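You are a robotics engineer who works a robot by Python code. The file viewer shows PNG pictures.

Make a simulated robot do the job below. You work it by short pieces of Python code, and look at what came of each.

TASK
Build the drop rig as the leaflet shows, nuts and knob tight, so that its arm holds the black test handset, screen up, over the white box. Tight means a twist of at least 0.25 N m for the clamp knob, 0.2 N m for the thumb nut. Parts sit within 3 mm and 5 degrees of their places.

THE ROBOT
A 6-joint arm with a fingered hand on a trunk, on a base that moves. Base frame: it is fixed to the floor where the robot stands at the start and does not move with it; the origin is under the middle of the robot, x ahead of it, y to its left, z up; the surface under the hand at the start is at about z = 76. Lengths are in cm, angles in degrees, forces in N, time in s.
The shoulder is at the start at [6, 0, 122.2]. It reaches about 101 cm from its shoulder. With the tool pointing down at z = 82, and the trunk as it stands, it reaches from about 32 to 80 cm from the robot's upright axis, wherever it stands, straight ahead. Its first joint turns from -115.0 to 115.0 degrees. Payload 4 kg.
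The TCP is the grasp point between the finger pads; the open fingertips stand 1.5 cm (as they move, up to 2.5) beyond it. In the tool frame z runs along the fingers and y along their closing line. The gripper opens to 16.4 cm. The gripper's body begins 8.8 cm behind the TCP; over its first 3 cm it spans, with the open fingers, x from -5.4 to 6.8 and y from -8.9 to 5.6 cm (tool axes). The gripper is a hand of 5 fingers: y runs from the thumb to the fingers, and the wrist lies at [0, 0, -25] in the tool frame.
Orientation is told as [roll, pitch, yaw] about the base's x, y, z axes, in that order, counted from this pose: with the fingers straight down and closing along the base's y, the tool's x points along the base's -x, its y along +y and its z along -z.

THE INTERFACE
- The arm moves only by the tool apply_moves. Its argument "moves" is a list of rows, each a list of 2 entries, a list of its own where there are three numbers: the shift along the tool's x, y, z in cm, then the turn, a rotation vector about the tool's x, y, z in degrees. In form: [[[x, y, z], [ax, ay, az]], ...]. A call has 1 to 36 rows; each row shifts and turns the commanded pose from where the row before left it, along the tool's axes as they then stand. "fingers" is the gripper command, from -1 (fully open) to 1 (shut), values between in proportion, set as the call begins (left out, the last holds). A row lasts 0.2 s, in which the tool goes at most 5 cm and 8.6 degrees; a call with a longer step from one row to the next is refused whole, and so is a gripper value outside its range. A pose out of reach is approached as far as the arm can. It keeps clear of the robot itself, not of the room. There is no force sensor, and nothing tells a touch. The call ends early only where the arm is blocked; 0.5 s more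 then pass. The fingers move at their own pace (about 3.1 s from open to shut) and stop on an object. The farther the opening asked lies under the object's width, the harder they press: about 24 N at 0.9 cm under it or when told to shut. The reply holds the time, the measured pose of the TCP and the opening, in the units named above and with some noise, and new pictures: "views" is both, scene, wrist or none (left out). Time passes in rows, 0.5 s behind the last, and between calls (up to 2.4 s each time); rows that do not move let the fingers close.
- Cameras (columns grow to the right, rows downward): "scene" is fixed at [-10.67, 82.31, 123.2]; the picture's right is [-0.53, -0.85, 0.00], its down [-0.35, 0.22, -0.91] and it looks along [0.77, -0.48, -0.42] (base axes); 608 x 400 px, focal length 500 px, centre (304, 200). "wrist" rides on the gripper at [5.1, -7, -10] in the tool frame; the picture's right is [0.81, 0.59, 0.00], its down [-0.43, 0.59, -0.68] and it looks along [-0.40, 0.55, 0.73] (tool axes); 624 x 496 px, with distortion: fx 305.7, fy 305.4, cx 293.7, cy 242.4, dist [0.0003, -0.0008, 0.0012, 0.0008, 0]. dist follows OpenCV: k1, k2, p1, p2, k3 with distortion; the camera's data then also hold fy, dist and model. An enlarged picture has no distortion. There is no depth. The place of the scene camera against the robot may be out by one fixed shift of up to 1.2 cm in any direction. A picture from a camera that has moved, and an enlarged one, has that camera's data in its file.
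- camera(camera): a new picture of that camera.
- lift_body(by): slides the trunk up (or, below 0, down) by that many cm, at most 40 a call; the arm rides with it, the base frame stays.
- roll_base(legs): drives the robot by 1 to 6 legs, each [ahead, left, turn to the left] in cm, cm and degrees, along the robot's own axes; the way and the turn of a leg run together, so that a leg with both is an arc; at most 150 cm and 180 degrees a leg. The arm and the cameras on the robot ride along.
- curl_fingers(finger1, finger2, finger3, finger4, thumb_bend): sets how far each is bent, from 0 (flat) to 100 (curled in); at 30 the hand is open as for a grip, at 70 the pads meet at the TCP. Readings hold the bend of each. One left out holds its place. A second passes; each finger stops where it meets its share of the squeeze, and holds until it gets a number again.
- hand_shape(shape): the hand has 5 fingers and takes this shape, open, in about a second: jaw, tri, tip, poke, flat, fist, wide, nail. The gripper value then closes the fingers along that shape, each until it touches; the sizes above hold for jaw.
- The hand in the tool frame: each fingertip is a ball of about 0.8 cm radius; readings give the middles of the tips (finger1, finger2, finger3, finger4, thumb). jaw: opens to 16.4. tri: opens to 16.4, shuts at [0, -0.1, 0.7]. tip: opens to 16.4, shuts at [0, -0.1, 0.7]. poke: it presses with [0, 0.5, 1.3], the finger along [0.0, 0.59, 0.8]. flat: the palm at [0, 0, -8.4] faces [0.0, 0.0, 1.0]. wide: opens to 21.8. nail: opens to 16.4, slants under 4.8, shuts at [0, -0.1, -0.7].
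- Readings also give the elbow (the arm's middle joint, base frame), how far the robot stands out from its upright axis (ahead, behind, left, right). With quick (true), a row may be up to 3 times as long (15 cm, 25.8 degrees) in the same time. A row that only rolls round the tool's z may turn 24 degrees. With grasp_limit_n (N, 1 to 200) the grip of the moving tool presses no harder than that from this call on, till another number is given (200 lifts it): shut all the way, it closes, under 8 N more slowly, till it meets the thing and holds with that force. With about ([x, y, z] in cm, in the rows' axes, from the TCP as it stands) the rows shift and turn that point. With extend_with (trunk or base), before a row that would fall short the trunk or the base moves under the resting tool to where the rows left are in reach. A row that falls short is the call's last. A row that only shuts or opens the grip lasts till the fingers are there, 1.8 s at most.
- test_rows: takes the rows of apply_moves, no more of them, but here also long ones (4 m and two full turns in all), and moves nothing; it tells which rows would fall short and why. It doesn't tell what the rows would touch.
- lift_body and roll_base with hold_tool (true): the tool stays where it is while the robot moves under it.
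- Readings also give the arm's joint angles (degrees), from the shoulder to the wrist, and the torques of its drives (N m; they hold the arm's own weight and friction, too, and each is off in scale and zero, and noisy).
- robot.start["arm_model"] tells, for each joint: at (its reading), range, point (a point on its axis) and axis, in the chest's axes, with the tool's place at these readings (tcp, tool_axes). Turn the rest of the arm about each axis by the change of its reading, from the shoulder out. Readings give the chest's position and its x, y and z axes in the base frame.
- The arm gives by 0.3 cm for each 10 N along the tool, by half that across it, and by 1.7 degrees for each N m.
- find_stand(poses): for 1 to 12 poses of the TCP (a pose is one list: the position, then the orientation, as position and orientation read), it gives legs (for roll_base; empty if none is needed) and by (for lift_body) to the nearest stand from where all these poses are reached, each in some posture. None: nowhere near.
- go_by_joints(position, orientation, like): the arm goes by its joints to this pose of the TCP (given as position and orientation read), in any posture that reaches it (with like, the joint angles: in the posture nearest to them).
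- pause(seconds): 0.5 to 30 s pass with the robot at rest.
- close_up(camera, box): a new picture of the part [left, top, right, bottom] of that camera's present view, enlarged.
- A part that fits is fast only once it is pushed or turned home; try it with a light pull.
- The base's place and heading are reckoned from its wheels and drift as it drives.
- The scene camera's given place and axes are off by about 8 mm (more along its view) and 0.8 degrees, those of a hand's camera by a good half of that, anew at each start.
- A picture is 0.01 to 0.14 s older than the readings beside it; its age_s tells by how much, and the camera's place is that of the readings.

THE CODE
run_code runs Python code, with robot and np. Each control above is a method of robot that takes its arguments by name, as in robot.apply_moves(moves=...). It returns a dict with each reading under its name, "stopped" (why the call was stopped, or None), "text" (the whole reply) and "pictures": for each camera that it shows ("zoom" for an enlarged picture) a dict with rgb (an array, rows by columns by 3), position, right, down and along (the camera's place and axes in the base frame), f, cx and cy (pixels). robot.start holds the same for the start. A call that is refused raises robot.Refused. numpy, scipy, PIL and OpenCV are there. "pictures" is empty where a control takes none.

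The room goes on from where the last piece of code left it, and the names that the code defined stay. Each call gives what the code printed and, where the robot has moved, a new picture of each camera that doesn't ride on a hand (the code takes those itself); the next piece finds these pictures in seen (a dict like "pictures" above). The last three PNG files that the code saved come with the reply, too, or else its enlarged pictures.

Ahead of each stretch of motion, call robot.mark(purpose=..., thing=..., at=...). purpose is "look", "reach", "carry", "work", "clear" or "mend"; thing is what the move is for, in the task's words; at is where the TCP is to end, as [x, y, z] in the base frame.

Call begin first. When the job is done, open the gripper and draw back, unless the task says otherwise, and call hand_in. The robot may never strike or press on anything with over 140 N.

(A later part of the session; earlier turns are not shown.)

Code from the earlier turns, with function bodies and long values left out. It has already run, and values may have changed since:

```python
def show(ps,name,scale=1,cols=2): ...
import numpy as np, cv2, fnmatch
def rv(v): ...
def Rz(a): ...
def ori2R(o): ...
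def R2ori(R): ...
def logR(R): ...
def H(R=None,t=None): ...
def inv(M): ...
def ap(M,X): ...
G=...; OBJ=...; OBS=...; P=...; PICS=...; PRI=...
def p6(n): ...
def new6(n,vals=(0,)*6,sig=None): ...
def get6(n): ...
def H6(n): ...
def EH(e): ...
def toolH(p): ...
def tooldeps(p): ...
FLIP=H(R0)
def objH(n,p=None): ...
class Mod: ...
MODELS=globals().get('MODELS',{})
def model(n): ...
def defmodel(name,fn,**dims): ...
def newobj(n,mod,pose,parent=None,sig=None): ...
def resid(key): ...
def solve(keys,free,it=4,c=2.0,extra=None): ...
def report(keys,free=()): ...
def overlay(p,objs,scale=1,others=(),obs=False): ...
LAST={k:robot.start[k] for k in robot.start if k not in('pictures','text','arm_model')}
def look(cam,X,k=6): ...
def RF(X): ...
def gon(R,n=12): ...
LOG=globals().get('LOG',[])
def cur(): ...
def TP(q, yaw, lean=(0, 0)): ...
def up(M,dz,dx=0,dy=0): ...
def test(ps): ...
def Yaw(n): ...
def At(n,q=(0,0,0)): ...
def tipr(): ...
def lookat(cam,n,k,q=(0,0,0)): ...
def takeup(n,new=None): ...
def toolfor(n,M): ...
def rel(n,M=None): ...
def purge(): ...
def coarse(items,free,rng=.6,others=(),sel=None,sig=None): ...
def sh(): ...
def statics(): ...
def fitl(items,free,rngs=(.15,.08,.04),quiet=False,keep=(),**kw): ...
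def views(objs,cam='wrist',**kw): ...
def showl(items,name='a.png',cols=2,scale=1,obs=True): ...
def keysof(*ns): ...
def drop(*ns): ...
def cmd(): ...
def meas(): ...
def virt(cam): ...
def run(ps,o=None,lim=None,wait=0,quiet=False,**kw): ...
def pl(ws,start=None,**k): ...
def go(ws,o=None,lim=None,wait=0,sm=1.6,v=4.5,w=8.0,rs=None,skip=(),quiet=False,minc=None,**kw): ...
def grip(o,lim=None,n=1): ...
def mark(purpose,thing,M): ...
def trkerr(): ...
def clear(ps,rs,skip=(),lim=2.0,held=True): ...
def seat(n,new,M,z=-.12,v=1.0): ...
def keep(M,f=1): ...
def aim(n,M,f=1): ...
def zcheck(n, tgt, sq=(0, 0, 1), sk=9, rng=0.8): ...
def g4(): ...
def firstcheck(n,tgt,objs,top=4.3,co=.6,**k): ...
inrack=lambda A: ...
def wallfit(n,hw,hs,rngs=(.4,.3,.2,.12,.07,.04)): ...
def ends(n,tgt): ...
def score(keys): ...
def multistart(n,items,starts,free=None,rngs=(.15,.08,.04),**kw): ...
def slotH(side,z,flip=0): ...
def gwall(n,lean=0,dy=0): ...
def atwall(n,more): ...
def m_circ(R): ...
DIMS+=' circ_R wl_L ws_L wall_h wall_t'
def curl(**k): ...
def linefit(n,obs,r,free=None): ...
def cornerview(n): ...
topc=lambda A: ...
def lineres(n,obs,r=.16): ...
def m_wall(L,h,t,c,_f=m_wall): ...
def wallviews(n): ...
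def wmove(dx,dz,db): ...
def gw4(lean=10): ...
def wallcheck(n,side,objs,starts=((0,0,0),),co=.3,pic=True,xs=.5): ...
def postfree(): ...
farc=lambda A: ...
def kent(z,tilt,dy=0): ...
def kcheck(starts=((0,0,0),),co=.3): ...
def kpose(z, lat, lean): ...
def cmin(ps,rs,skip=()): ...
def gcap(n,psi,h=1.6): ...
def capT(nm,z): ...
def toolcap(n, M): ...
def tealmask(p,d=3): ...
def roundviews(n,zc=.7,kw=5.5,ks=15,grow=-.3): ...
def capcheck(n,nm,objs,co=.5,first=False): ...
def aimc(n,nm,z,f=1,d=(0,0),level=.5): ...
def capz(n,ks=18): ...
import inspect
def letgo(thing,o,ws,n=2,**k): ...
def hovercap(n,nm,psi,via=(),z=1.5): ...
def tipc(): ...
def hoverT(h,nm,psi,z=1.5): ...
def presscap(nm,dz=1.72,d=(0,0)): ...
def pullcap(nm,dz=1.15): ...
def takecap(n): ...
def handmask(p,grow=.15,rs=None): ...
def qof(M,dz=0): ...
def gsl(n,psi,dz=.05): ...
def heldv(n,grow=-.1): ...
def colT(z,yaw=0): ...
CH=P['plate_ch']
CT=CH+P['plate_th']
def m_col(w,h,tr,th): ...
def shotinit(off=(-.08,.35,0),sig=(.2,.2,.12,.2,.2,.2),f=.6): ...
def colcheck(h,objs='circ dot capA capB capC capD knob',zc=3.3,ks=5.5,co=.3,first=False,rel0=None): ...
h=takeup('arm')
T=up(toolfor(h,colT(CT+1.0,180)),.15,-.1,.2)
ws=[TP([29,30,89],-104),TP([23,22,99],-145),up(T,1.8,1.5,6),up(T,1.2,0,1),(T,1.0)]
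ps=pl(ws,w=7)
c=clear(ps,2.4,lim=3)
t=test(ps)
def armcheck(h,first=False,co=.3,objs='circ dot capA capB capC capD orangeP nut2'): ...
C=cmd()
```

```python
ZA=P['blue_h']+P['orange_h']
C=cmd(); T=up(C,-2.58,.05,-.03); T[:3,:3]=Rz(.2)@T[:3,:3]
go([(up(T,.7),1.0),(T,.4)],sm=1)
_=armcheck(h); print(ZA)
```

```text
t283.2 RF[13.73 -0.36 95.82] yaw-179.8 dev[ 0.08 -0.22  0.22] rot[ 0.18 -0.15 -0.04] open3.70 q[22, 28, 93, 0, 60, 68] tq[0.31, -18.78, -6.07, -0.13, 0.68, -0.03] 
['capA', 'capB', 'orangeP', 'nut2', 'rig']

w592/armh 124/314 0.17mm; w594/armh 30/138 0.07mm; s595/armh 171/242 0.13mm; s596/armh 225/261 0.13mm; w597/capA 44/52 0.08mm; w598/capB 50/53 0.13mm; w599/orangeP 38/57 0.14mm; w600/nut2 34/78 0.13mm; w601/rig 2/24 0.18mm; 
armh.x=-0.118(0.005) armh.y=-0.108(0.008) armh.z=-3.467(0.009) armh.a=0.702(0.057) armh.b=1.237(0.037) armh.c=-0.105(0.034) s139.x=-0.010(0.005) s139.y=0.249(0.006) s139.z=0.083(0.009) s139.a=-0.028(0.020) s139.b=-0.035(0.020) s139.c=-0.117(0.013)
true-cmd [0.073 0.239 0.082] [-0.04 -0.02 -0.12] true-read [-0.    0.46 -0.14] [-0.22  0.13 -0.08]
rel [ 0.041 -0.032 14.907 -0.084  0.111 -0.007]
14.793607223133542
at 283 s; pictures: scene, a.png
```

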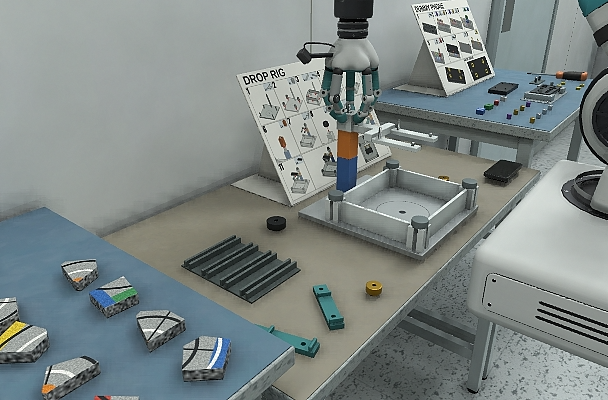

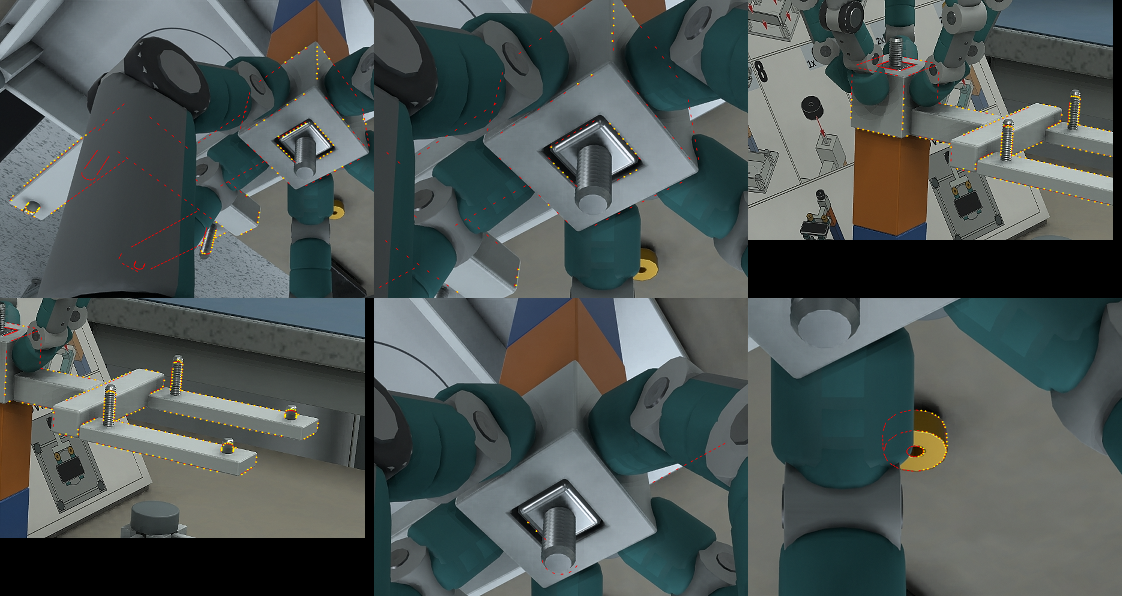

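```python
print(G['epoch'],G['base'],len(OBS),[ (L['shot'],L['epoch']) for L in LOG if 'epoch' in L][::12])
from collections import Counter
print(Counter(k[1] for k in OBS))
SH={L['shot']:L for L in LOG}
tk=sorted({PICS[k[0]]['shot'] for k in OBS if PICS[k[0]]['cam']=='wrist' and len(OBS[k]['i'])})
for s in tk:
    L=SH.get(s)
    if L is None or 'chain' not in L: continue
    p=[PICS[k[0]] for k in OBS if PICS[k[0]]['shot']==s and PICS[k[0]]['cam']=='wrist'][0]
    M=toolH(p); Rd=EH(G['base'])@H(ori2R(L['orientation']),L['position']); Q=Rz(-P['rig.c'])
    print(s,p['epoch'],L['robot x, y, heading'][2],RF(M[:3,3]).round(0),round(R2ori(M[:3,:3])[2]-P['rig.c']),(Q@(M[:3,3]-Rd[:3,3])).round(2),(Q@logR(M[:3,:3]@Rd[:3,:3].T)).round(2),sorted({k[1] for k in OBS if PICS[k[0]]['shot']==s}))
```

```text
2 1 226 [(12, 2), (24, 2), (36, 2), (48, 2), (60, 2), (72, 2), (84, 2), (96, 2), (108, 2), (120, 2), (132, 2)]
Counter({'rig': 51, 'circ': 24, 'dot': 14, 'nut2': 11, 'capB': 11, 'cap1': 10, 'capA': 10, 'post1h': 8, 'wall4': 8, 'orange': 7, 'wall3': 7, 'cap2': 6, 'wall1': 6, 'wall2': 6, 'knob': 5, 'blue': 5, 'post3': 4, 'post4': 4, 'rail1': 4, 'post1': 3, 'nut1': 3, 'post2h': 3, 'arm': 3, 'post2': 2, 'cap3': 2, 'cap4': 2, 'rail2': 2, 'wallL': 2, 'wallK': 2, 'capD': 1})
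14 2 20.5 [  8. -10.  88.] 0 [-0.16  0.32  0.05] [-0.   -0.26 -0.15] ['dot', 'rig']
15 2 20.5 [  9. -11.  86.] 2 [-0.07  0.23  0.07] [ 0.06 -0.11  0.19] ['dot', 'rig']
16 2 20.5 [  9. -10.  85.] 1 [-0.19  0.28  0.03] [-0.13 -0.15 -0.06] ['dot', 'post2h', 'rig']
19 2 20.5 [27. 43. 86.] -21 [-0.13 -0.18 -0.1 ] [ 0.12 -0.13 -0.16] ['post3', 'post4', 'wall4']
22 2 20.5 [ -9. -11.  88.] -54 [0.07 0.41 0.01] [-0.13  0.05  0.01] ['rig']
23 2 20.5 [ -9. -11.  86.] -54 [-0.04  0.37  0.01] [-0.12  0.02  0.  ] ['rig']
27 2 20.5 [34. 42. 86.] -16 [-0.24 -0.09 -0.16] [-0.17 -0.11 -0.12] ['post4']
30 2 20.5 [ 8. 11. 87.] -57 [-0.07  0.26 -0.11] [ 0.15  0.24 -0.25] ['cap1', 'rig']
31 2 20.5 [ 8. 11. 86.] -54 [-0.13  0.27 -0.04] [ 0.16  0.2  -0.18] ['cap1', 'rig']
37 2 20.5 [ 6. 34. 85.] -90 [-0.09  0.16  0.03] [ 0.09 -0.35 -0.49] ['knob']
41 2 20.5 [  0. -11.  86.] 0 [-0.03  0.36  0.08] [ 0.1  -0.02 -0.02] ['dot']
49 2 20.5 [ 0. 11. 86.] 0 [-0.    0.16 -0.02] [-0.19 -0.14 -0.27] ['rail1', 'rig']
50 2 20.5 [-0. 11. 85.] 0 [0.11 0.2  0.07] [-0.23 -0.04 -0.22] ['cap1', 'cap2']
51 2 20.5 [ 0. 11. 85.] 0 [-0.01  0.02  0.02] [ 0.01  0.05 -0.23] ['cap1', 'cap2']
52 2 20.5 [-0. 11. 86.] 0 [ 0.05  0.08 -0.13] [-0.01  0.03 -0.1 ] ['cap1', 'cap2']
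53 2 20.5 [-0. 11. 85.] 0 [0.1  0.1  0.02] [-0.08  0.1  -0.08] ['cap1', 'cap2']
56 2 20.5 [15. 34. 84.] -90 [-0.28  0.23  0.05] [ 0.13 -0.04 -0.06] ['cap1', 'wall3', 'wall4']
59 2 20.5 [-9.  0. 87.] -90 [-0.18  0.42  0.04] [ 0.01 -0.11 -0.18] ['circ', 'dot']
62 2 20.5 [-9. -0. 87.] -90 [-0.11  0.41 -0.02] [-0.08 -0.07 -0.01] ['circ']
63 2 20.5 [-9. -0. 87.] -90 [-0.08  0.45 -0.03] [ 0.09  0.04 -0.12] ['circ']
81 2 20.5 [ 8. 20. 81.] -36 [-0.11  0.18 -0.02] [ 0.41 -0.12 -0.06] ['cap1', 'knob']
85 2 20.5 [ 9. 11. 85.] -36 [-0.13  0.24 -0.01] [-0.17 -0.47 -0.24] ['knob', 'rig']
91 2 20.5 [-8. 19. 81.] -45 [-0.09  0.15  0.18] [ 0.01 -0.06 -0.23] ['cap2', 'circ', 'rig']
94 2 20.5 [-9. 11. 85.] -45 [ 0.    0.42 -0.01] [-0.13  0.07  0.04] ['capA', 'circ', 'wallL']
95 2 20.5 [-9. 11. 84.] -45 [-0.1   0.25  0.11] [-0.09  0.02  0.07] ['capA', 'circ', 'wallL']
99 2 20.5 [ -9. -19.  81.] 0 [0.1  0.33 0.15] [-0.12  0.25 -0.11] ['blue', 'cap3', 'capA', 'circ', 'dot', 'orange', 'rig']
102 2 20.5 [ -9. -11.  85.] -15 [-0.03  0.38 -0.02] [ 0.07 -0.18 -0.02] ['capA', 'capB', 'circ', 'dot']
103 2 20.5 [ -9. -11.  84.] -15 [-0.07  0.39 -0.  ] [ 0.07 -0.1   0.06] ['capA', 'capB', 'circ', 'dot']
107 2 20.5 [  9. -34.  82.] -4 [-0.26  0.4   0.02] [-0.16  0.2  -0.17] ['blue', 'cap4', 'circ', 'nut2']
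110 2 20.5 [  9. -11.  85.] 6 [-0.04  0.33 -0.04] [-0.06 -0.04 -0.2 ] ['circ', 'dot', 'orange', 'rig', 'wallK']
111 2 20.5 [  9. -11.  85.] 6 [-0.05  0.29  0.06] [-0.13 -0.   -0.23] ['circ', 'dot', 'orange', 'rig', 'wallK']
115 2 20.5 [ 10. -27.  87.] -31 [-0.26  0.48  0.01] [ 0.04  0.14 -0.21] ['blue', 'circ', 'nut2', 'orange', 'rig']
119 2 20.5 [ 14.   0. 105.] 1 [-0.12 -0.02 -0.21] [ 0.07  0.   -0.08] ['capB', 'circ', 'rig']
120 2 20.5 [ 14.   0. 104.] 1 [ 0.04  0.06 -0.27] [ 0.13  0.1  -0.06] ['capB', 'circ', 'rig']
123 2 20.5 [ 11. -19.  84.] 34 [-0.07  0.29  0.02] [ 0.14  0.22 -0.08] ['capD', 'circ', 'nut2', 'orange']
126 2 20.5 [ 14.  -0. 104.] 2 [-0.14  0.11 -0.15] [ 0.07  0.01 -0.13] ['capA', 'capB', 'circ', 'rig']
127 2 20.5 [ 14.   0. 103.] 2 [ 0.07  0.04 -0.27] [ 0.19 -0.03 -0.13] ['capB', 'circ', 'rig']
128 2 20.5 [ 14.   0. 101.] 2 [-0.1   0.13 -0.24] [ 0.23 -0.01 -0.13] ['capB', 'circ', 'rig']
132 2 20.5 [31. 31. 82.] -89 [-0.18 -0.01 -0.17] [-0.05  0.31 -0.28] ['arm']
136 2 20.5 [ 14.   0. 102.] -180 [-0.19  0.54 -0.12] [-0.03 -0.03 -0.09] ['capA', 'capB', 'circ', 'nut2', 'rig']
137 2 20.5 [ 14.  -0. 100.] -180 [-0.13  0.63 -0.07] [-0.07 -0.   -0.05] ['capA', 'capB', 'circ', 'nut2', 'rig']
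138 2 20.5 [14. -0. 98.] -180 [-0.11  0.51 -0.01] [-0.08 -0.08  0.05] ['capA', 'capB', 'circ', 'nut2', 'rig']
139 2 20.5 [14. -0. 96.] -180 [-0.    0.46 -0.14] [-0.22  0.13 -0.08] ['capA', 'capB', 'nut2', 'rig']
at 283 s; pictures: none, as the robot has not moved
```

```python
import copy,time
PB=dict(P)
for i in range(3):
    for j in range(4): P.setdefault('B%d%d'%(i,j),0.); PRI['B%d%d'%(i,j)]=(0,.5 if j==3 else .008)
    P.setdefault('R%d'%i,0.); PRI['R%d'%i]=(0,.3)
def readbias(X):
    x=np.r_[X-np.array([62,20,88.]),1]; return np.array([[P['B%d%d'%(i,j)] for j in range(4)] for i in range(3)])@x
def bundle2(extra_free='',it=3):
    SH={L['shot']:L for L in LOG if 'chain' in L}
    keys=[k for k in OBS if len(OBS[k]['i']) and not OBJ[k[1]].get('nob')]
    tk=[k for k in keys if PICS[k[0]]['cam']=='wrist' or OBJ[k[1]]['parent']=='tool']
    shots={PICS[k[0]]['shot']:PICS[k[0]] for k in tk}
    fr='S W table.z rig:xyzc '+' '.join('s%d'%i for i in shots)
    for e in {PICS[k[0]]['epoch'] for k in tk}: fr+=' E1:xyc' if e==1 else ' E%d'%e if e>1 else ''
    for n in {k[1] for k in keys}:
        o=OBJ[n]
        if 'free' in o: fr+=' '+n+':'+o['free'] if o['free'] else ''
        elif o['parent']=='table': fr+=' '+n+(':xy' if o['model']=='cap' else ':xyc')
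        elif o['parent']=='tool': fr+=' '+n
    fr+=' '+DIMS+' B?? R? '+extra_free
    E1=EH(G['base']); rd={s:E1@H(ori2R(SH[s]['orientation']),SH[s]['position']) for s in shots if s in SH and shots[s]['epoch']>=2}; cache={}
    def one(s):
        p=shots[s]; key=(s,)+tuple(P[k] for k in tooldeps(p))
        if key not in cache:
            M=toolH(p); cache[key]=np.r_[M[:3,3]-rd[s][:3,3],logR(M[:3,:3]@rd[s][:3,:3].T)]
        return cache[key]
    Xs=np.array([np.r_[rd[s][:3,3]-[62,20,88.],1] for s in rd])
    def extra():
        Dv=np.array([one(s) for s in rd]); Bm=np.array([[P['B%d%d'%(i,j)] for j in range(4)] for i in range(3)])
        return np.r_[((Dv[:,:3]-Xs@Bm.T)/.08).ravel(),((Dv[:,3:]-[P['R%d'%i] for i in range(3)])/.13).ravel()]
    solve(keys,fr,it=it,extra=extra); e=extra(); n=len(rd)*3
    print('read rms',(e[:n].reshape(-1,3).std(0)*.08).round(3),(e[n:].reshape(-1,3).std(0)*.13).round(2)); report([], 'S W E%d table.z rig:xyzc B?? R? plate_cx plate_ch'%G['epoch'])
    b=[k for k in keys if np.median(abs(resid(k)*OBS[k]['sc']))>.016]; print('poor:',end=' '); report(b); print()
drop('wallL','wallK')
t0=time.time(); bundle2(); print(time.time()-t0)
```

```text
read rms [0.064 0.057 0.051] [0.07 0.07 0.07]
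S.x=0.295(0.233) S.y=0.121(0.229) S.z=-0.309(0.182) S.a=0.259(0.007) S.b=0.241(0.009) S.c=0.313(0.145) W.x=-0.217(0.024) W.y=0.314(0.117) W.z=-0.407(0.121) W.a=0.066(0.028) W.b=-0.055(0.059) W.c=0.289(0.062) E2.x=0.106(0.172) E2.y=-0.101(0.173) E2.z=-0.052(0.077) E2.a=-0.136(0.033) E2.b=0.115(0.036) E2.c=0.241(0.136) table.z=76.093(0.181) rig.x=56.822(0.170) rig.y=17.785(0.171) rig.z=77.713(0.181) rig.c=19.604(0.145) B00=-0.006(0.001) B01=0.002(0.003) B02=0.002(0.002) B03=-0.137(0.170) B10=-0.002(0.003) B11=-0.007(0.001) B12=-0.003(0.002) B13=0.183(0.173) B20=-0.003(0.001) B21=-0.001(0.001) B22=-0.008(0.002) B23=-0.016(0.075) R0=-0.008(0.029) R1=0.022(0.030) R2=-0.071(0.136) plate_cx=13.894(0.004) plate_ch=18.387(0.012)
poor: w17/rig 78/86 0.17mm; s39/cap3 81/81 0.17mm; s39/nut2 84/84 0.19mm; s34/blue 156/158 0.17mm; w54/nut1 49/78 0.18mm; w466/capA 4/71 0.27mm; w497/rig 66/85 0.17mm; w535/capA 10/81 0.17mm; 

6.570207357406616
at 283 s; pictures: none, as the robot has not moved
```

```python
def camt(d=P): return (G['mount']@H(None,[d['W.x'],d['W.y'],d['W.z']]))[:3,3]
print(camt(PB),camt(),PB['E2.z'],PB['table.z']); WZ=camt(PB)[2]
src=inspect.getsource(bundle2).replace("/.13).ravel()]","/.13).ravel(),(camt()[2]-WZ)/.003]").replace("e[n:].reshape","e[n:-1].reshape")
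exec(src); bundle2(); print(camt())
CX=P['plate_cx']; ZP=RF(objH('rig')[:3,3])[2]; CH=P['plate_ch']; CT=CH+P['plate_th']; print(ZP,P['table.z'],RF(cmd()[:3,3]),rel('armh',colT(0,180))); trkerr()
def shotinit(off=None,sig=(.12,.12,.1,.15,.15,.15),f=.75):
    M=meas(); C=cmd(); E=EH(G['epoch'])[:3,:3]; X=M[:3,3]+readbias(M[:3,3]); Rm=rv([P['R0'],P['R1'],P['R2']])@M[:3,:3]
    d=f*E.T@(X-C[:3,3]); w=f*E.T@logR(Rm@C[:3,:3].T); new6(sh(),[*d,*w],sig=sig)
```

```text
[  4.971  -6.931 -10.412] [  4.979  -7.112 -10.591] -0.00838143291121795 75.91776319058802
read rms [0.065 0.057 0.051] [0.07 0.07 0.07]
S.x=0.270(0.233) S.y=0.102(0.229) S.z=-0.487(0.076) S.a=0.260(0.007) S.b=0.241(0.009) S.c=0.327(0.145) W.x=-0.214(0.024) W.y=0.189(0.014) W.z=-0.278(0.013) W.a=0.065(0.028) W.b=-0.060(0.059) W.c=0.291(0.062) E2.x=0.098(0.172) E2.y=-0.105(0.173) E2.z=-0.052(0.077) E2.a=-0.135(0.033) E2.b=0.115(0.036) E2.c=0.259(0.136) table.z=75.914(0.074) rig.x=56.814(0.170) rig.y=17.782(0.171) rig.z=77.535(0.074) rig.c=19.619(0.145) B00=-0.007(0.001) B01=0.002(0.003) B02=0.002(0.002) B03=-0.090(0.170) B10=-0.002(0.003) B11=-0.007(0.001) B12=-0.003(0.002) B13=0.208(0.173) B20=-0.003(0.001) B21=-0.001(0.001) B22=-0.008(0.002) B23=-0.016(0.075) R0=-0.007(0.029) R1=0.022(0.030) R2=-0.107(0.136) plate_cx=13.894(0.004) plate_ch=18.387(0.012)
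poor: w17/rig 78/86 0.17mm; s39/cap3 81/81 0.17mm; s39/nut2 84/84 0.19mm; s34/blue 156/158 0.17mm; w54/nut1 49/78 0.18mm; w466/capA 4/71 0.27mm; w497/rig 66/85 0.17mm; w535/capA 10/81 0.18mm; 

[  4.984  -7.114 -10.412]
77.53474987516111 75.91426774694348 [13.849 -0.327 95.767] [ 0.036  0.147 14.899 -0.11   0.14  -0.05 ]
true-cmd [-0.043  0.023  0.133] [-0.06 -0.09 -0.07] true-read [ 0.02  0.13 -0.14] [-0.19  0.1  -0.07]
at 283 s; pictures: none, as the robot has not moved
```

```python
OBJ['armh']['ghost']=True; newobj('armP','arm',[CX,0,14.89,0,0,180],'rig'); OBJ['armP'].update(free='xyzabc',ghost=True)
for k,s in zip(p6('armP'),(.06,.06,.1,1.5,1.5,3)): PRI[k]=(P[k],s)
def gk(n,psi,hh): return TP([*At(n)[:2],P['table.z']+hh],psi)
C=cmd(); g=gk('knob',-48,2.25); print(qof(g),Yaw('knob'))
W0=[(up(C,2),1.6),up(C,4.4)]
ws=[TP([15,9,100.5],-140),TP([17,18,93],-90),up(g,6),(up(g,3.0),1.5)]; OBJ['armP'].pop('ghost'); ps=pl(ws,start=W0[-1],w=8.3); c=clear(ps,4.1); t=test(pl(W0,sm=1)+ps[1:]+[g]); clear([up(g,3),g],3.9,skip=('knob',))
assert 'every row' in t and min(x[0] for x in c.values())>.7
letgo('fork arm',6.2,W0,n=2,sm=1)
def armfit(cams=('scene',),free='armP',extra=[],show_=True):
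    drop('armP'); it=[]
    for q in ((2.5,0,1),(12,0,1)):
        s=lookat('scene','armP',6,q); tealmask(s); it.append((s,'armP'))
    fitl(it+extra,free,rngs=(.3,.15,.08,.04),thr=.8); return it
it0=armfit(free='armP:zabc')
mark('reach','clamp knob',g); go(ws,w=8.3)
shotinit(); it=views('knob capA circ'); print([n for p,n in it])
coarse(it[:1],sh()+':xy',.4,others=statics()); fitl(it,sh()+' knob:xyc',keep=keysof('knob')); trkerr(); print(At('knob'),Yaw('knob'))
showl(it+it0,cols=3,scale=.6); purge()
```

```text
([1, 44, 97, 0, 39, -42], 0.0) 13.21250277760765
rows 20 clear {'rig': (1.24, 3.3, 20)}
every row is in reach
fingertips at the last pose, as now bent (base frame): [[64.4, 41.8, 77.6], [66.7, 43.6, 77.7], [68.9, 42.4, 77.7], [68.4, 39.6, 77.6], [65.6, 39.1, 77.6]]
rows 1 clear {'table': (0.65, 1.0, 6)}
t285.7 RF[ 13.85  -0.33 100.17] yaw-179.9 dev[ 0.11 -0.07 -0.1 ] rot[ 0.03 -0.19  0.  ] open6.34 q[22, 26, 90, 0, 65, 68] tq[0.38, -20.36, -8.04, -0.14, 0.07, -0.03] 
s602/armP 240/242 0.21mm; s603/armP 258/262 0.20mm; 
armP.z=14.950(0.005) armP.a=0.085(0.061) armP.b=-1.334(0.032) armP.c=179.529(0.034)
t290.6 RF[17.34 19.   81.16] yaw-48.0 dev[ 0.14 -0.12  0.05] rot[ 0.13 -0.15  0.13] open6.34 q[2, 40, 97, 0, 42, -44] tq[0.86, -22.25, -6.38, -0.12, 0.09, -0.07] 
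['knob']
shift wrist knob [ 0.03 -0.02] q3.3; 
w604/knob 54/75 0.07mm; 
s141.x=0.120(0.016) s141.y=-0.003(0.013) s141.z=0.011(0.026) s141.a=0.082(0.144) s141.b=0.025(0.141) s141.c=0.016(0.149) knob.x=66.771(0.003) knob.y=41.498(0.003) knob.c=32.923(0.508)
true-cmd [ 0.112 -0.042  0.011] [ 0.09 -0.    0.02] true-read [-0.03  0.07 -0.03] [-0.05  0.15 -0.12]
[17.343 18.996 75.914] 13.303768870981276
at 291 s; pictures: scene, a.png
```

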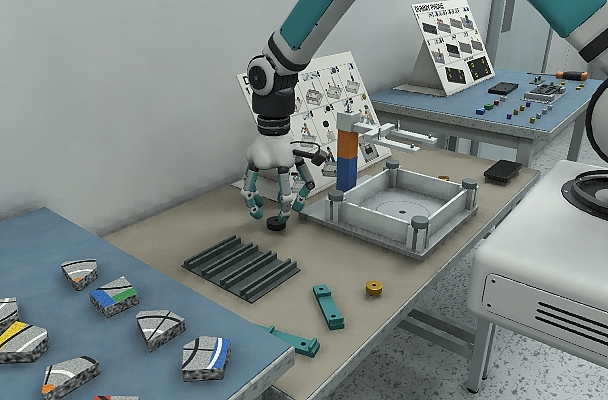

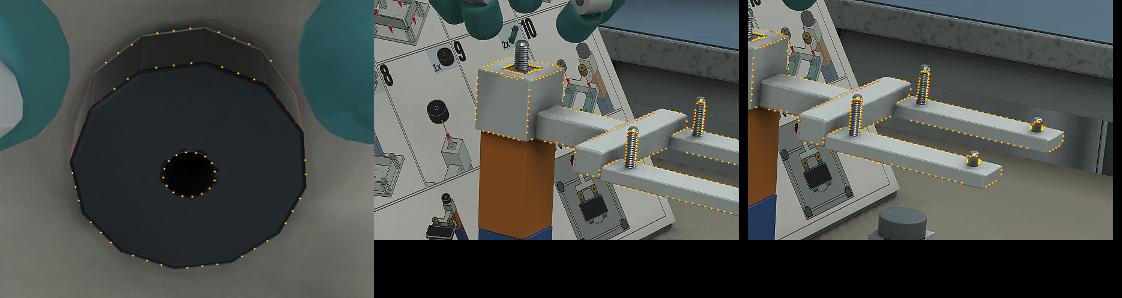

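```python
g=gk('knob',-48,2.25)
go([(keep(g,.85),1.4)],sm=1); grip(0,lim=16,n=3); print(tipr(),tipc())
h=takeup('knob'); print(get6(h).round(2))
a=look('scene',colT(CH+.6)[:3,3],24); b=look('scene',ap(objH('armP'),[9.5,-3.57,1.6]),24); c=lookat('wrist',h,5,(0,0,1.4))
show([a['rgb'],b['rgb'],overlay(c,[h],1,statics())],'a.png',1,3)
```

```text
t291.9 RF[17.25 19.03 78.15] yaw-48.0 dev[-0.08 -0.34 -0.  ] rot[-0.   -0.07  0.15] open6.34 q[2, 44, 97, 0, 39, -43] tq[0.62, -22.63, -6.18, -0.1, 0.07, -0.03] 
t294.0 RF[17.25 19.03 78.15] yaw-48.0 dev[-0.04 -0.32 -0.01] rot[-0.   -0.07  0.15] open3.43 q[2, 44, 97, 0, 39, -43] tq[0.73, -23.28, -5.85, -0.14, 0.0, -0.06] 
[2.355 2.263 2.397 2.443 2.6  ] (array([-0.066, -0.123]), np.float64(2.4124329826350017))
[-0.01 -0.01 -2.25 -0.01 -0.01 61.3 ]
at 294 s; pictures: scene, a.png
```

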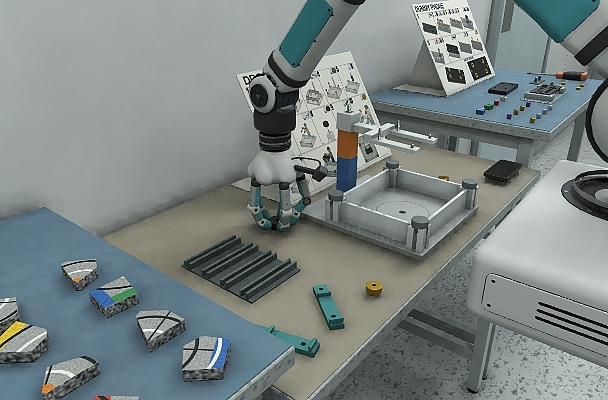

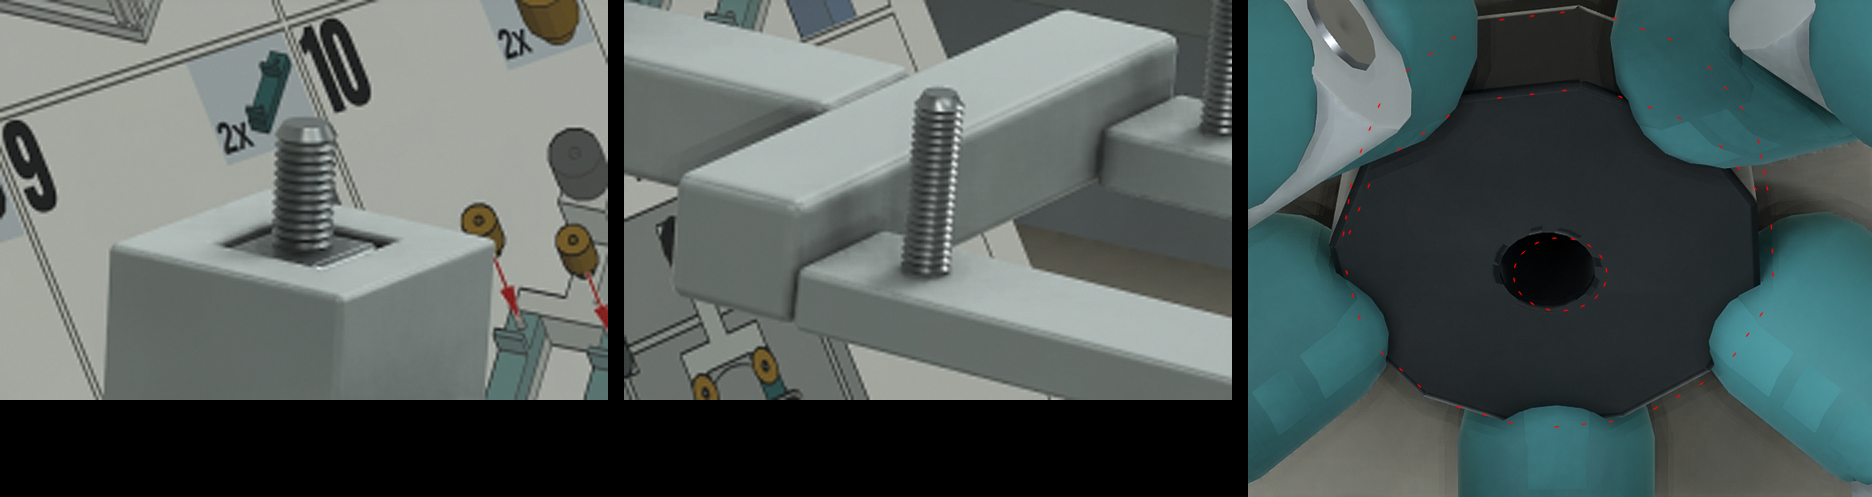

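```python
hw=[(c,h)]; tealmask(c); c['mask']=handmask(c,-.3); v=get6(h); new6(h,v,sig=(.3,.3,.05,1.5,1.5,5)); fitl(hw,h,rngs=(.15,.08,.04),thr=.6); drop(h)
def hoverR(h,M,psi):
    T=TP([0,0,0],psi); X=T@FLIP@H6(h); T[:3,3]+=M[:3,3]-X[:3,3]; return T
C=cmd(); T=up(hoverR(h,colT(CT+.7),40),.15,-.08,.1); print(RF(T[:3,3]),qof(T))
ws=[(up(C,1.5),1.5),TP([17,18,90],-25),TP([15.5,12,101],5),up(T,1.6,0,1.5),(T,.9)]
ps=pl(ws); c=clear(ps,2.5,lim=3); t=test(ps)
assert 'every row' in t and min(x[0] for k,x in c.items() if 'table' not in k)>.65
mark('carry','clamp knob',hoverR(h,colT(CT),40)); go(ws)
def nutcheck(h,tgt,objs,first=False,co=.3,ks=16,zc=1.0,armfree=''):
    drop(h); hw,hs=roundviews(h,zc=zc,kw=5,ks=ks); it=views(objs); print([n for p,n in it])
    if first: shotinit()
    cc=[x for x in it if x[1] in('circ','dot')]
    if cc: coarse(cc,sh()+':xyabc',co,others=statics())
    v=get6(h); new6(h,v,sig=(.2,.2,.1,2,2,5))
    fitl(hw,h,rngs=(.15,.08),thr=.6,quiet=True)
    if first: coarse(hs,sh()+':z',.3)
    fitl(hw+hs+it,h+' '+sh()+' '+armfree,rngs=(.15,.1,.06,.04),thr=.7,keep=keysof('armP') if armfree else ()); trkerr(); print('rel',rel(h,tgt() if callable(tgt) else tgt),'axis',ap(inv(tgt() if callable(tgt) else tgt),ap(cur(),[0,0,2])).round(3))
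    showl((hw+hs+it)[:6],cols=3,scale=.6); drop(h); purge(); return hw,hs,it
_=nutcheck(h,colT(CT),'armP circ dot capA capB orangeP',True,.5)
```

```text
w607/knobh 40/75 0.05mm; 
knobh.x=0.034(0.024) knobh.y=-0.102(0.027) knobh.z=-2.273(0.032) knobh.a=0.319(0.472) knobh.b=0.632(0.498) knobh.c=62.494(1.233)
[ 13.723   0.156 100.619] ([21, 24, 92, 0, 64, -150], 0.0)
rows 17 clear {'table': (0.59, 0.0, 13), 'rig': (2.01, 17.0, 34), 'postA': (2.96, 0.0, 31), 'capA': (2.87, 1.7, 31), 'armP': (2.96, 17.0, 34), 'held:table': (-0.04, 0.0, 48), 'held:rig': (0.92, 17.0, 48), 'held:armP': (2.33, 17.0, 48)}
every row is in reach
fingertips at the last pose, as now bent (base frame): [[69.3, 20.1, 100.1], [67.5, 22.2, 100.0], [68.8, 24.6, 100.0], [71.6, 24.0, 100.1], [72.0, 21.1, 100.0]]
t297.8 RF[ 13.72   0.16 100.62] yaw40.0 dev[ 0.11 -0.37  0.01] rot[0.15 0.13 0.33] open3.47 q[22, 24, 92, 0, 64, -151] tq[0.84, -20.49, -7.91, -0.14, -0.05, -0.11] 
['armP', 'circ', 'orangeP']
shift wrist circ [0.06 0.08] q4.7; 
shift scene knobh [ 0.   -0.06] q1.0; 
w608/knobh 38/75 0.08mm; s609/knobh 18/84 0.12mm; w610/armP 161/277 0.35mm; w611/circ 82/85 0.06mm; w612/orangeP 38/42 0.13mm; 
knobh.x=0.109(0.016) knobh.y=-0.041(0.015) knobh.z=-2.298(0.014) knobh.a=1.036(0.306) knobh.b=0.027(0.507) knobh.c=62.944(1.226) s144.x=0.057(0.007) s144.y=-0.138(0.008) s144.z=-0.003(0.013) s144.a=0.018(0.022) s144.b=-0.183(0.024) s144.c=-0.164(0.036)
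true-cmd [ 0.008 -0.149 -0.003] [-0.04 -0.18 -0.16] true-read [-0.1   0.22 -0.01] [-0.2  -0.31 -0.5 ]
rel [ -0.046   0.044   0.822   0.734   0.506 102.781] axis [-0.157  0.006  1.121]
at 298 s; pictures: scene, a.png
```

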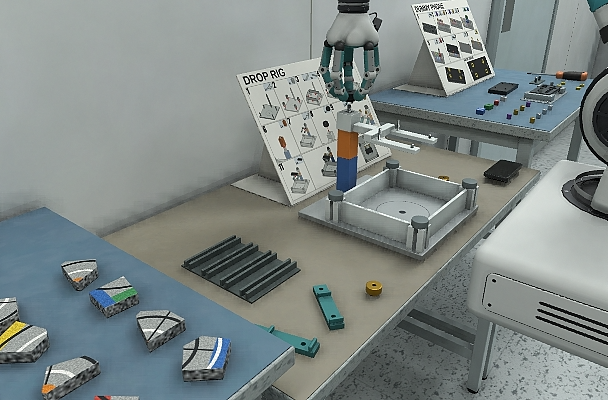

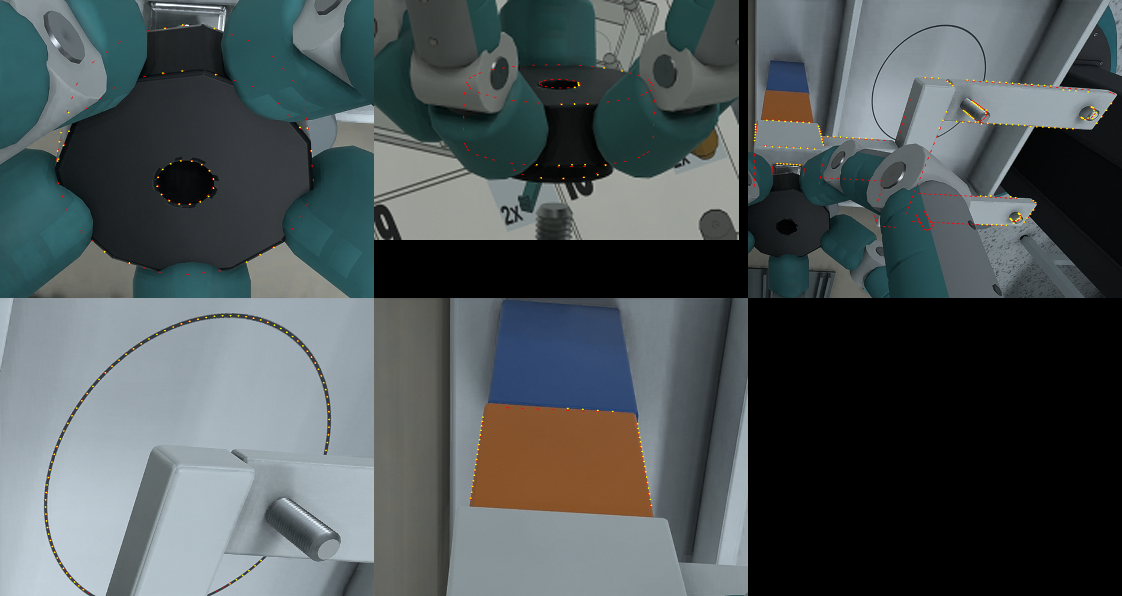

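```python
def m_stud(r,h,rt,c):
    m=Mod(); m.cyl(0,0,r,0,h-c,n=12,nv=14,r=0,wb=0,wt=0,wv=1); m.ring(0,0,rt,h,1,20,w=1); m.sol.append(([gon(rt)],h-c,h,None,0)); return m
defmodel('stud',m_stud,r=.37,h=1.6,rt=.27,c=.15); newobj('stud','stud',[CX,0,CH,0,0,0],'rig'); OBJ['stud'].update(free='',ghost=True)
def m_nut2(R,h,hb,rb,rh):
    m=Mod(); m.prism([gon(R)],hb,h,n=3,nv=4,r=.03,wb=.7,wv=.5,crease=True)
    for e in m.e:
        if abs(e[0,5])>.9: e[:,13]=3
    m.ring(0,0,rh,h,1,16,hole=True,w=.5); m.cyl(0,0,rb,0,hb,n=12,nv=2,wt=0,wb=.2,wv=.3); m.ring(0,0,rb,0,-1,48,r=.03,w=1); return m
print(len(model('knob').A),len(m_nut2(1.99,1.78,.48,.9,.42).done().A))
s=look('scene',colT(CT+.5)[:3,3],20); tealmask(s)
MODELS['knob']=(m_nut2,MODELS['knob'][1]); MODELS['nut']=(m_nut2,MODELS['nut'][1]); P['knob_rb']=1.15
OBJ['stud'].pop('ghost'); OBJ['rig']['ghost']=True
fitl([(s,'stud')],'stud:x stud_r stud_h',rngs=(.15,.08,.04),thr=.7)
OBJ['rig'].pop('ghost'); OBJ['stud']['ghost']=True
hw,hs,it=_
fitl(hw+[(s,h)],h+' knob_rb',rngs=(.2,.1,.05,.03),thr=.6); print(rel(h,colT(CT)))
show([overlay(s,[h,'stud'],1,[],True),s['rgb']],'a.png',1,2)
```

```text
152 200
s613/stud 47/48 0.07mm; 
stud.x=13.885(0.005) stud_r=0.365(0.004) stud_h=1.599(0.006)
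w608/knobh 35/75 0.09mm; s613/knobh 56/105 0.06mm; 
knobh.x=0.110(0.011) knobh.y=-0.031(0.011) knobh.z=-2.316(0.005) knobh.a=0.778(0.259) knobh.b=0.482(0.330) knobh.c=62.342(1.395) knob_rb=1.182(0.016)
[ -0.052   0.052   0.804   0.245   0.69  102.178]
at 298 s; pictures: a.png
```

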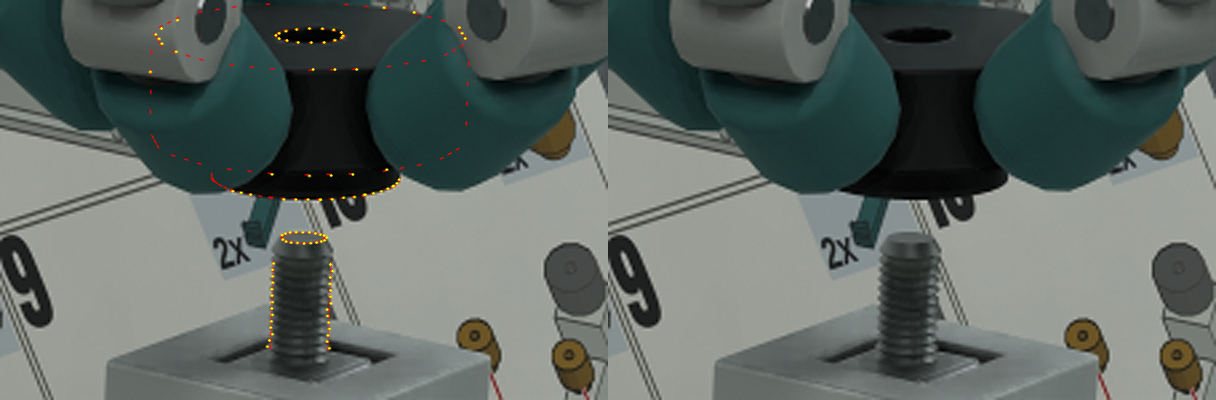

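```python
P['stud.x']=CX; CT=CH+P['stud_h']; P['plate_th']=P['stud_h']; P['plate_tr']=.33
for k in keysof('rig'): pass
drop('stud',h,'armP','orangeP')
C=cmd(); go([(up(C,-.5,.08,-.05),.4),(up(C,-1.3,.08,-.05),.3)],sm=1)
def knobz(h,tgt,k=20,zc=.3):
    s=look('scene',ap(objH(h,virt('scene')),[0,0,zc]),k); tealmask(s); z=P[sh()+'.z']
    coarse([(s,h)],sh()+':z',.5); fitl([(s,h)],sh()+':xyz',rngs=(.1,.05,.03),thr=.6); print('rel',rel(h,tgt)); im=overlay(s,[h],1,[],True); drop(h); return s,im
s,im=knobz(h,colT(CT)); show([im,s['rgb']],'a.png',1,2)
```

```text
t299.3 RF[13.8   0.11 99.32] yaw40.0 dev[-0.03 -0.43 -0.15] rot[0.15 0.13 0.33] open3.47 q[22, 25, 93, 0, 62, -151] tq[0.62, -20.78, -7.63, -0.18, -0.09, -0.02] 
shift scene knobh [0.09 0.06] q1.4; 
s614/knobh 53/108 0.05mm; 
s145.x=-0.145(0.135) s145.y=-0.085(0.105) s145.z=-0.018(0.043)
rel [ -0.145   0.119  -0.535   0.245   0.69  102.178]
at 299 s; pictures: scene, a.png
```

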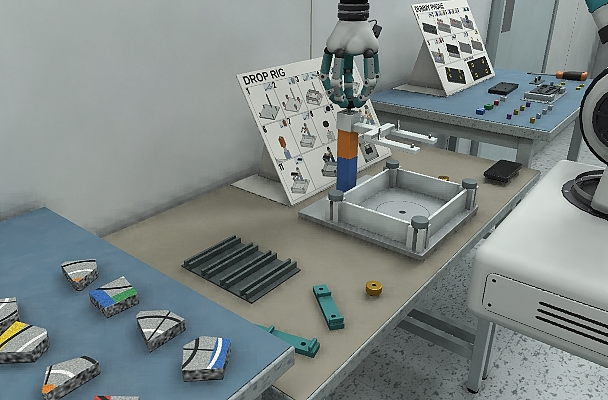

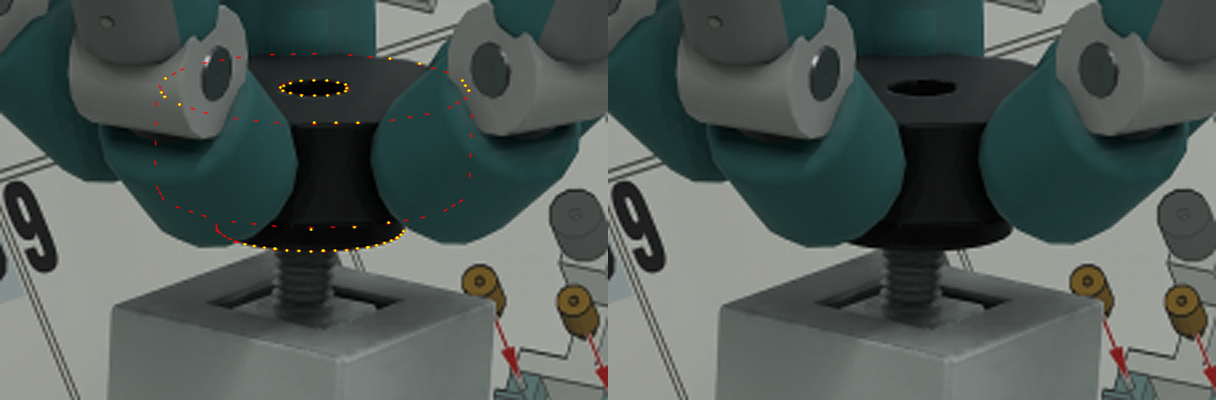

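```python
C=cmd(); go([(up(C,-.75,.07,.02),.3)],sm=1)
new6(sh(),[.0,-.12,0,0,-.15,-.15],sig=(.1,.1,.2,.2,.2,.2))
s,im=knobz(h,colT(CT)); show([im,s['rgb']],'a.png',1,2)
```

```text
t300.5 RF[13.87  0.13 98.57] yaw40.0 dev[ 0.07 -0.32  0.23] rot[0.22 0.05 0.33] open3.47 q[22, 25, 93, 0, 62, -151] tq[1.03, -18.41, -7.79, -0.42, -1.43, -0.04] 
shift scene knobh [ 0.09 -0.22] q1.3; 
s615/knobh 52/108 0.06mm; 
s146.x=-0.057(0.077) s146.y=-0.188(0.060) s146.z=0.213(0.025)
rel [ -0.027   0.013  -1.054   0.238   0.727 102.192]
at 300 s; pictures: scene, a.png
```

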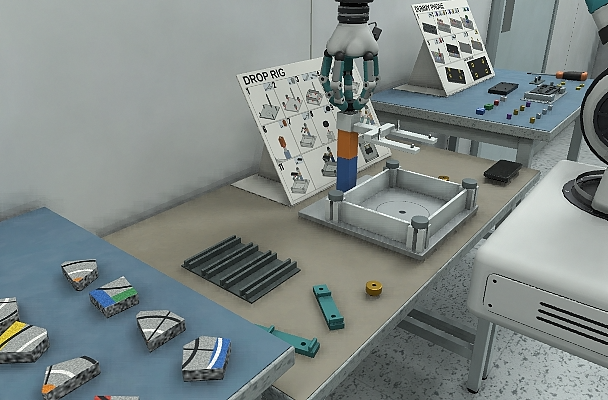

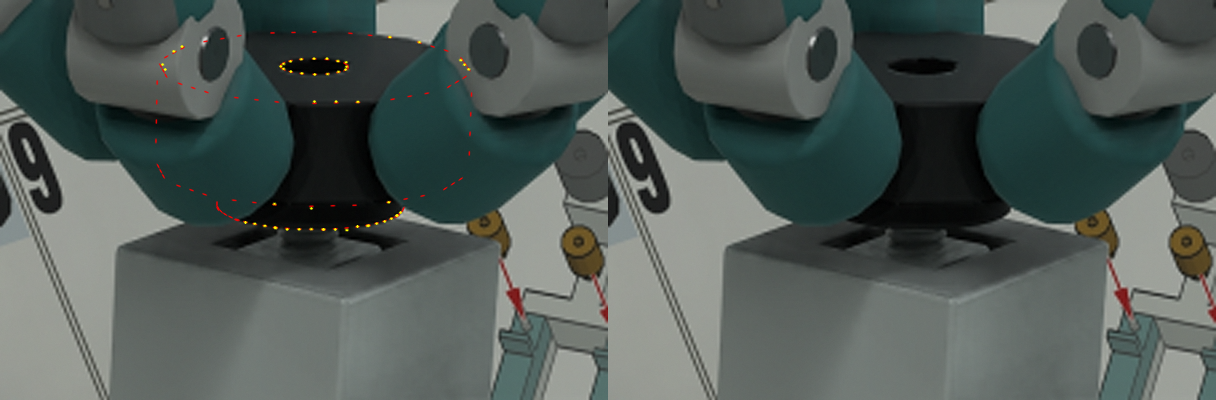

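```python
def toolfit(objs='circ dot capA capB capC capD',arm=False,co=.3,first=False,quiet=True):
    if first: shotinit()
    it=views(objs); cc=[x for x in it if x[1] in('circ','dot')]
    if cc: coarse(cc,sh()+':xyabc',co,others=statics())
    fitl(it,sh(),rngs=(.15,.1,.06,.04),thr=.7,quiet=quiet); return it
it=toolfit(first=True); trkerr()
# arm: wrist views with the tool pose known
aw=[(lookat('wrist','armP',3,q),'armP') for q in ((1,0,2.5),(8.5,3,1),(15,3.5,1),(15,-3.5,1))]
for p,n in aw: tealmask(p)
ia=armfit(free='armP arm_sh arm_pz arm_sx arm_sy arm_px',extra=aw)
hw,hs=roundviews(h,zc=1,kw=5,ks=18); v=get6(h); new6(h,v,sig=(.2,.2,.1,2,2,5))
fitl(hw+hs+it+aw,h+' '+sh(),rngs=(.1,.06,.04),thr=.7); trkerr(); print('rel',rel(h,colT(CT)),'axis',ap(inv(colT(CT)),ap(cur(),[0,0,2])).round(3))
showl(hw+hs+aw,cols=3,scale=.6); drop(h)
```

```text
shift wrist circ [ 0.   -0.03] q4.6; 
true-cmd [-0.051 -0.137  0.072] [0.14 0.03 0.18] true-read [-0.12  0.18 -0.16] [-0.08 -0.02 -0.15]
s621/armP 226/229 0.16mm; s622/armP 256/256 0.13mm; w617/armP 21/71 0.04mm; w618/armP 54/108 0.19mm; w619/armP 67/111 0.12mm; w620/armP 38/95 0.20mm; 
armP.x=13.977(0.005) armP.y=0.008(0.007) armP.z=14.955(0.005) armP.a=-0.133(0.050) armP.b=-1.507(0.030) armP.c=179.801(0.028) arm_sh=1.910(0.009) arm_pz=0.494(0.013) arm_sx=9.564(0.007) arm_sy=3.552(0.003) arm_px=16.526(0.010)
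w623/knobh 37/75 0.07mm; s624/knobh 21/107 0.12mm; w616/circ 75/76 0.01mm; w617/armP 21/73 0.11mm; w618/armP 60/109 0.16mm; w619/armP 75/111 0.14mm; w620/armP 38/95 0.18mm; 
knobh.x=0.157(0.016) knobh.y=0.028(0.020) knobh.z=-2.338(0.013) knobh.a=1.598(0.496) knobh.b=-0.397(0.476) knobh.c=61.340(1.380) s146.x=-0.029(0.009) s146.y=-0.155(0.006) s146.z=0.092(0.010) s146.a=0.127(0.016) s146.b=-0.004(0.024) s146.c=0.155(0.030)
true-cmd [-0.079 -0.136  0.093] [ 0.12 -0.05  0.15] true-read [-0.15  0.18 -0.14] [-0.1  -0.1  -0.18]
rel [  0.004   0.118  -1.197   1.596   0.681 101.495] axis [-0.099 -0.005 -0.859]
at 300 s; pictures: a.png
```

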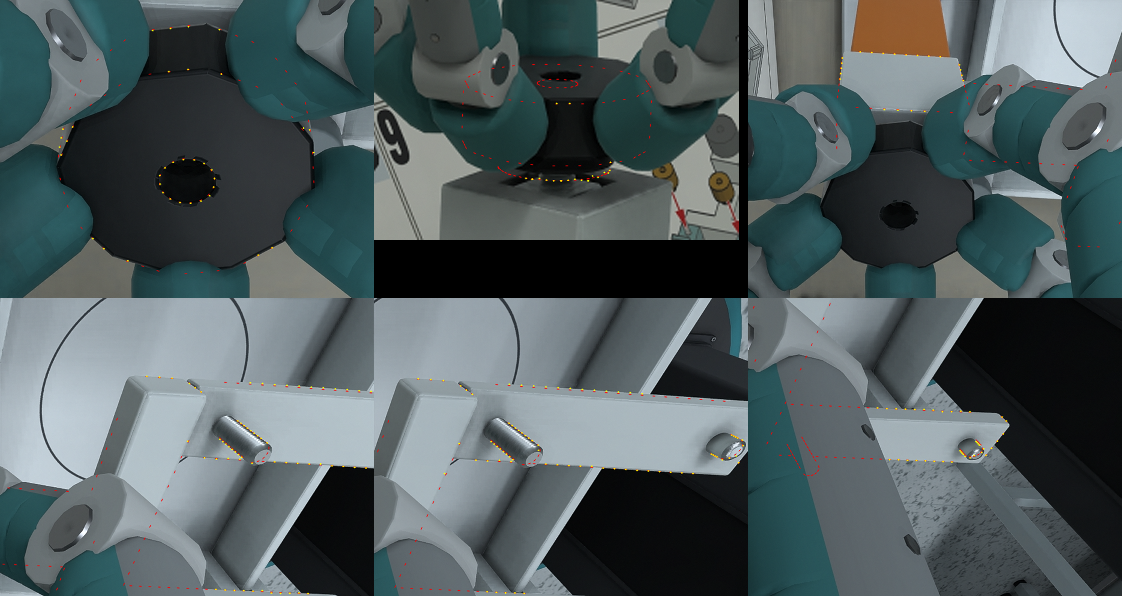

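```python
def force(t0,L=None):
    L=L or LAST; q=np.array(L['joint angles']); am=robot.start['arm_model']; pts=np.array(am['point'],float); ax=np.array(am['axis'],float); dq=q-np.array(am['at']); tcp=np.array(am['tcp'],float)
    for i in range(7):
        if not ax[i].any(): continue
        R=rv(ax[i]*dq[i]); pts[i+1:]=(pts[i+1:]-pts[i])@R.T+pts[i]; ax[i+1:]=ax[i+1:]@R.T; tcp=R@(tcp-pts[i])+pts[i]
    c=tcp+[0,0,-1.5]; J=np.array([np.cross(ax[i],c-pts[i])/100 for i in (0,1,3,4,5)]); dt=(np.array(L['joint torques'])-t0)[[0,1,3,4,5]]; w=1/np.array([.35,.7,.4,.12,.15])
    F=np.linalg.lstsq(J*w[:,None],-dt*w,rcond=None)[0]; hd=L['robot x, y, heading'][2]-P['rig.c']
    return (Rz(hd)@F).round(1)
T0=np.mean([L['joint torques'] for L in LOG if L['shot'] in (144,145)],0); print(T0,force(T0))
def ramp(deg,w,k=2):
    n=int(np.ceil(abs(deg)/w)); s=np.convolve(np.ones(n),np.ones(k)/k); return np.r_[0,np.cumsum(s)]/n*deg
def turn(deg,e=(0,0),pitch=.15,w=16,d=(0,0,0),**kw):
    C=cmd(); c=ap(C@FLIP,[e[0],e[1],-1.5]); ps=[]; A=ramp(deg,w)
    for a in A:
        f=min(abs(a)/40,1); M=H(None,c)@H(rv(C[:3,2]*a))@H(None,-c)@C; ps.append(up(M,-pitch*a/360+d[2]*f,d[0]*f,d[1]*f))
    return run(ps,**kw)
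mark('work','clamp knob',up(cmd(),-.3))
turn(120,e=(.15,-.06),d=(-.07,0,0),lim=10,quick=True); print('F',force(T0))
shotinit(); s,im=knobz(h,colT(CT)); c=lookat('wrist',h,5,(0,0,1.4)); show([im,overlay(c,[h],1,[])],'a.png',1,2)
```

```text
[  0.73  -20.635   0.55   -7.77   -0.16   -0.07   -0.065] [-4.4  2.6  5.4]
t302.8 RF[13.99  0.34 98.52] yaw-80.0 dev[ 0.23 -0.32  0.25] rot[-0.41  0.03  0.33] open3.53 q[21, 26, 92, 0, 62, -30] tq[-0.8, -18.59, -6.68, 0.53, -0.54, 0.02] 
F [-2.6 -2.1  4.4]
shift scene knobh [ 0.3  -0.15] q1.0; 
s625/knobh 36/107 0.12mm; 
s147.x=0.173(0.090) s147.y=-0.148(0.069) s147.z=0.224(0.029)
rel [  0.263  -0.024  -1.115  -0.416  -1.605 -18.486]
at 303 s; pictures: scene, a.png
```

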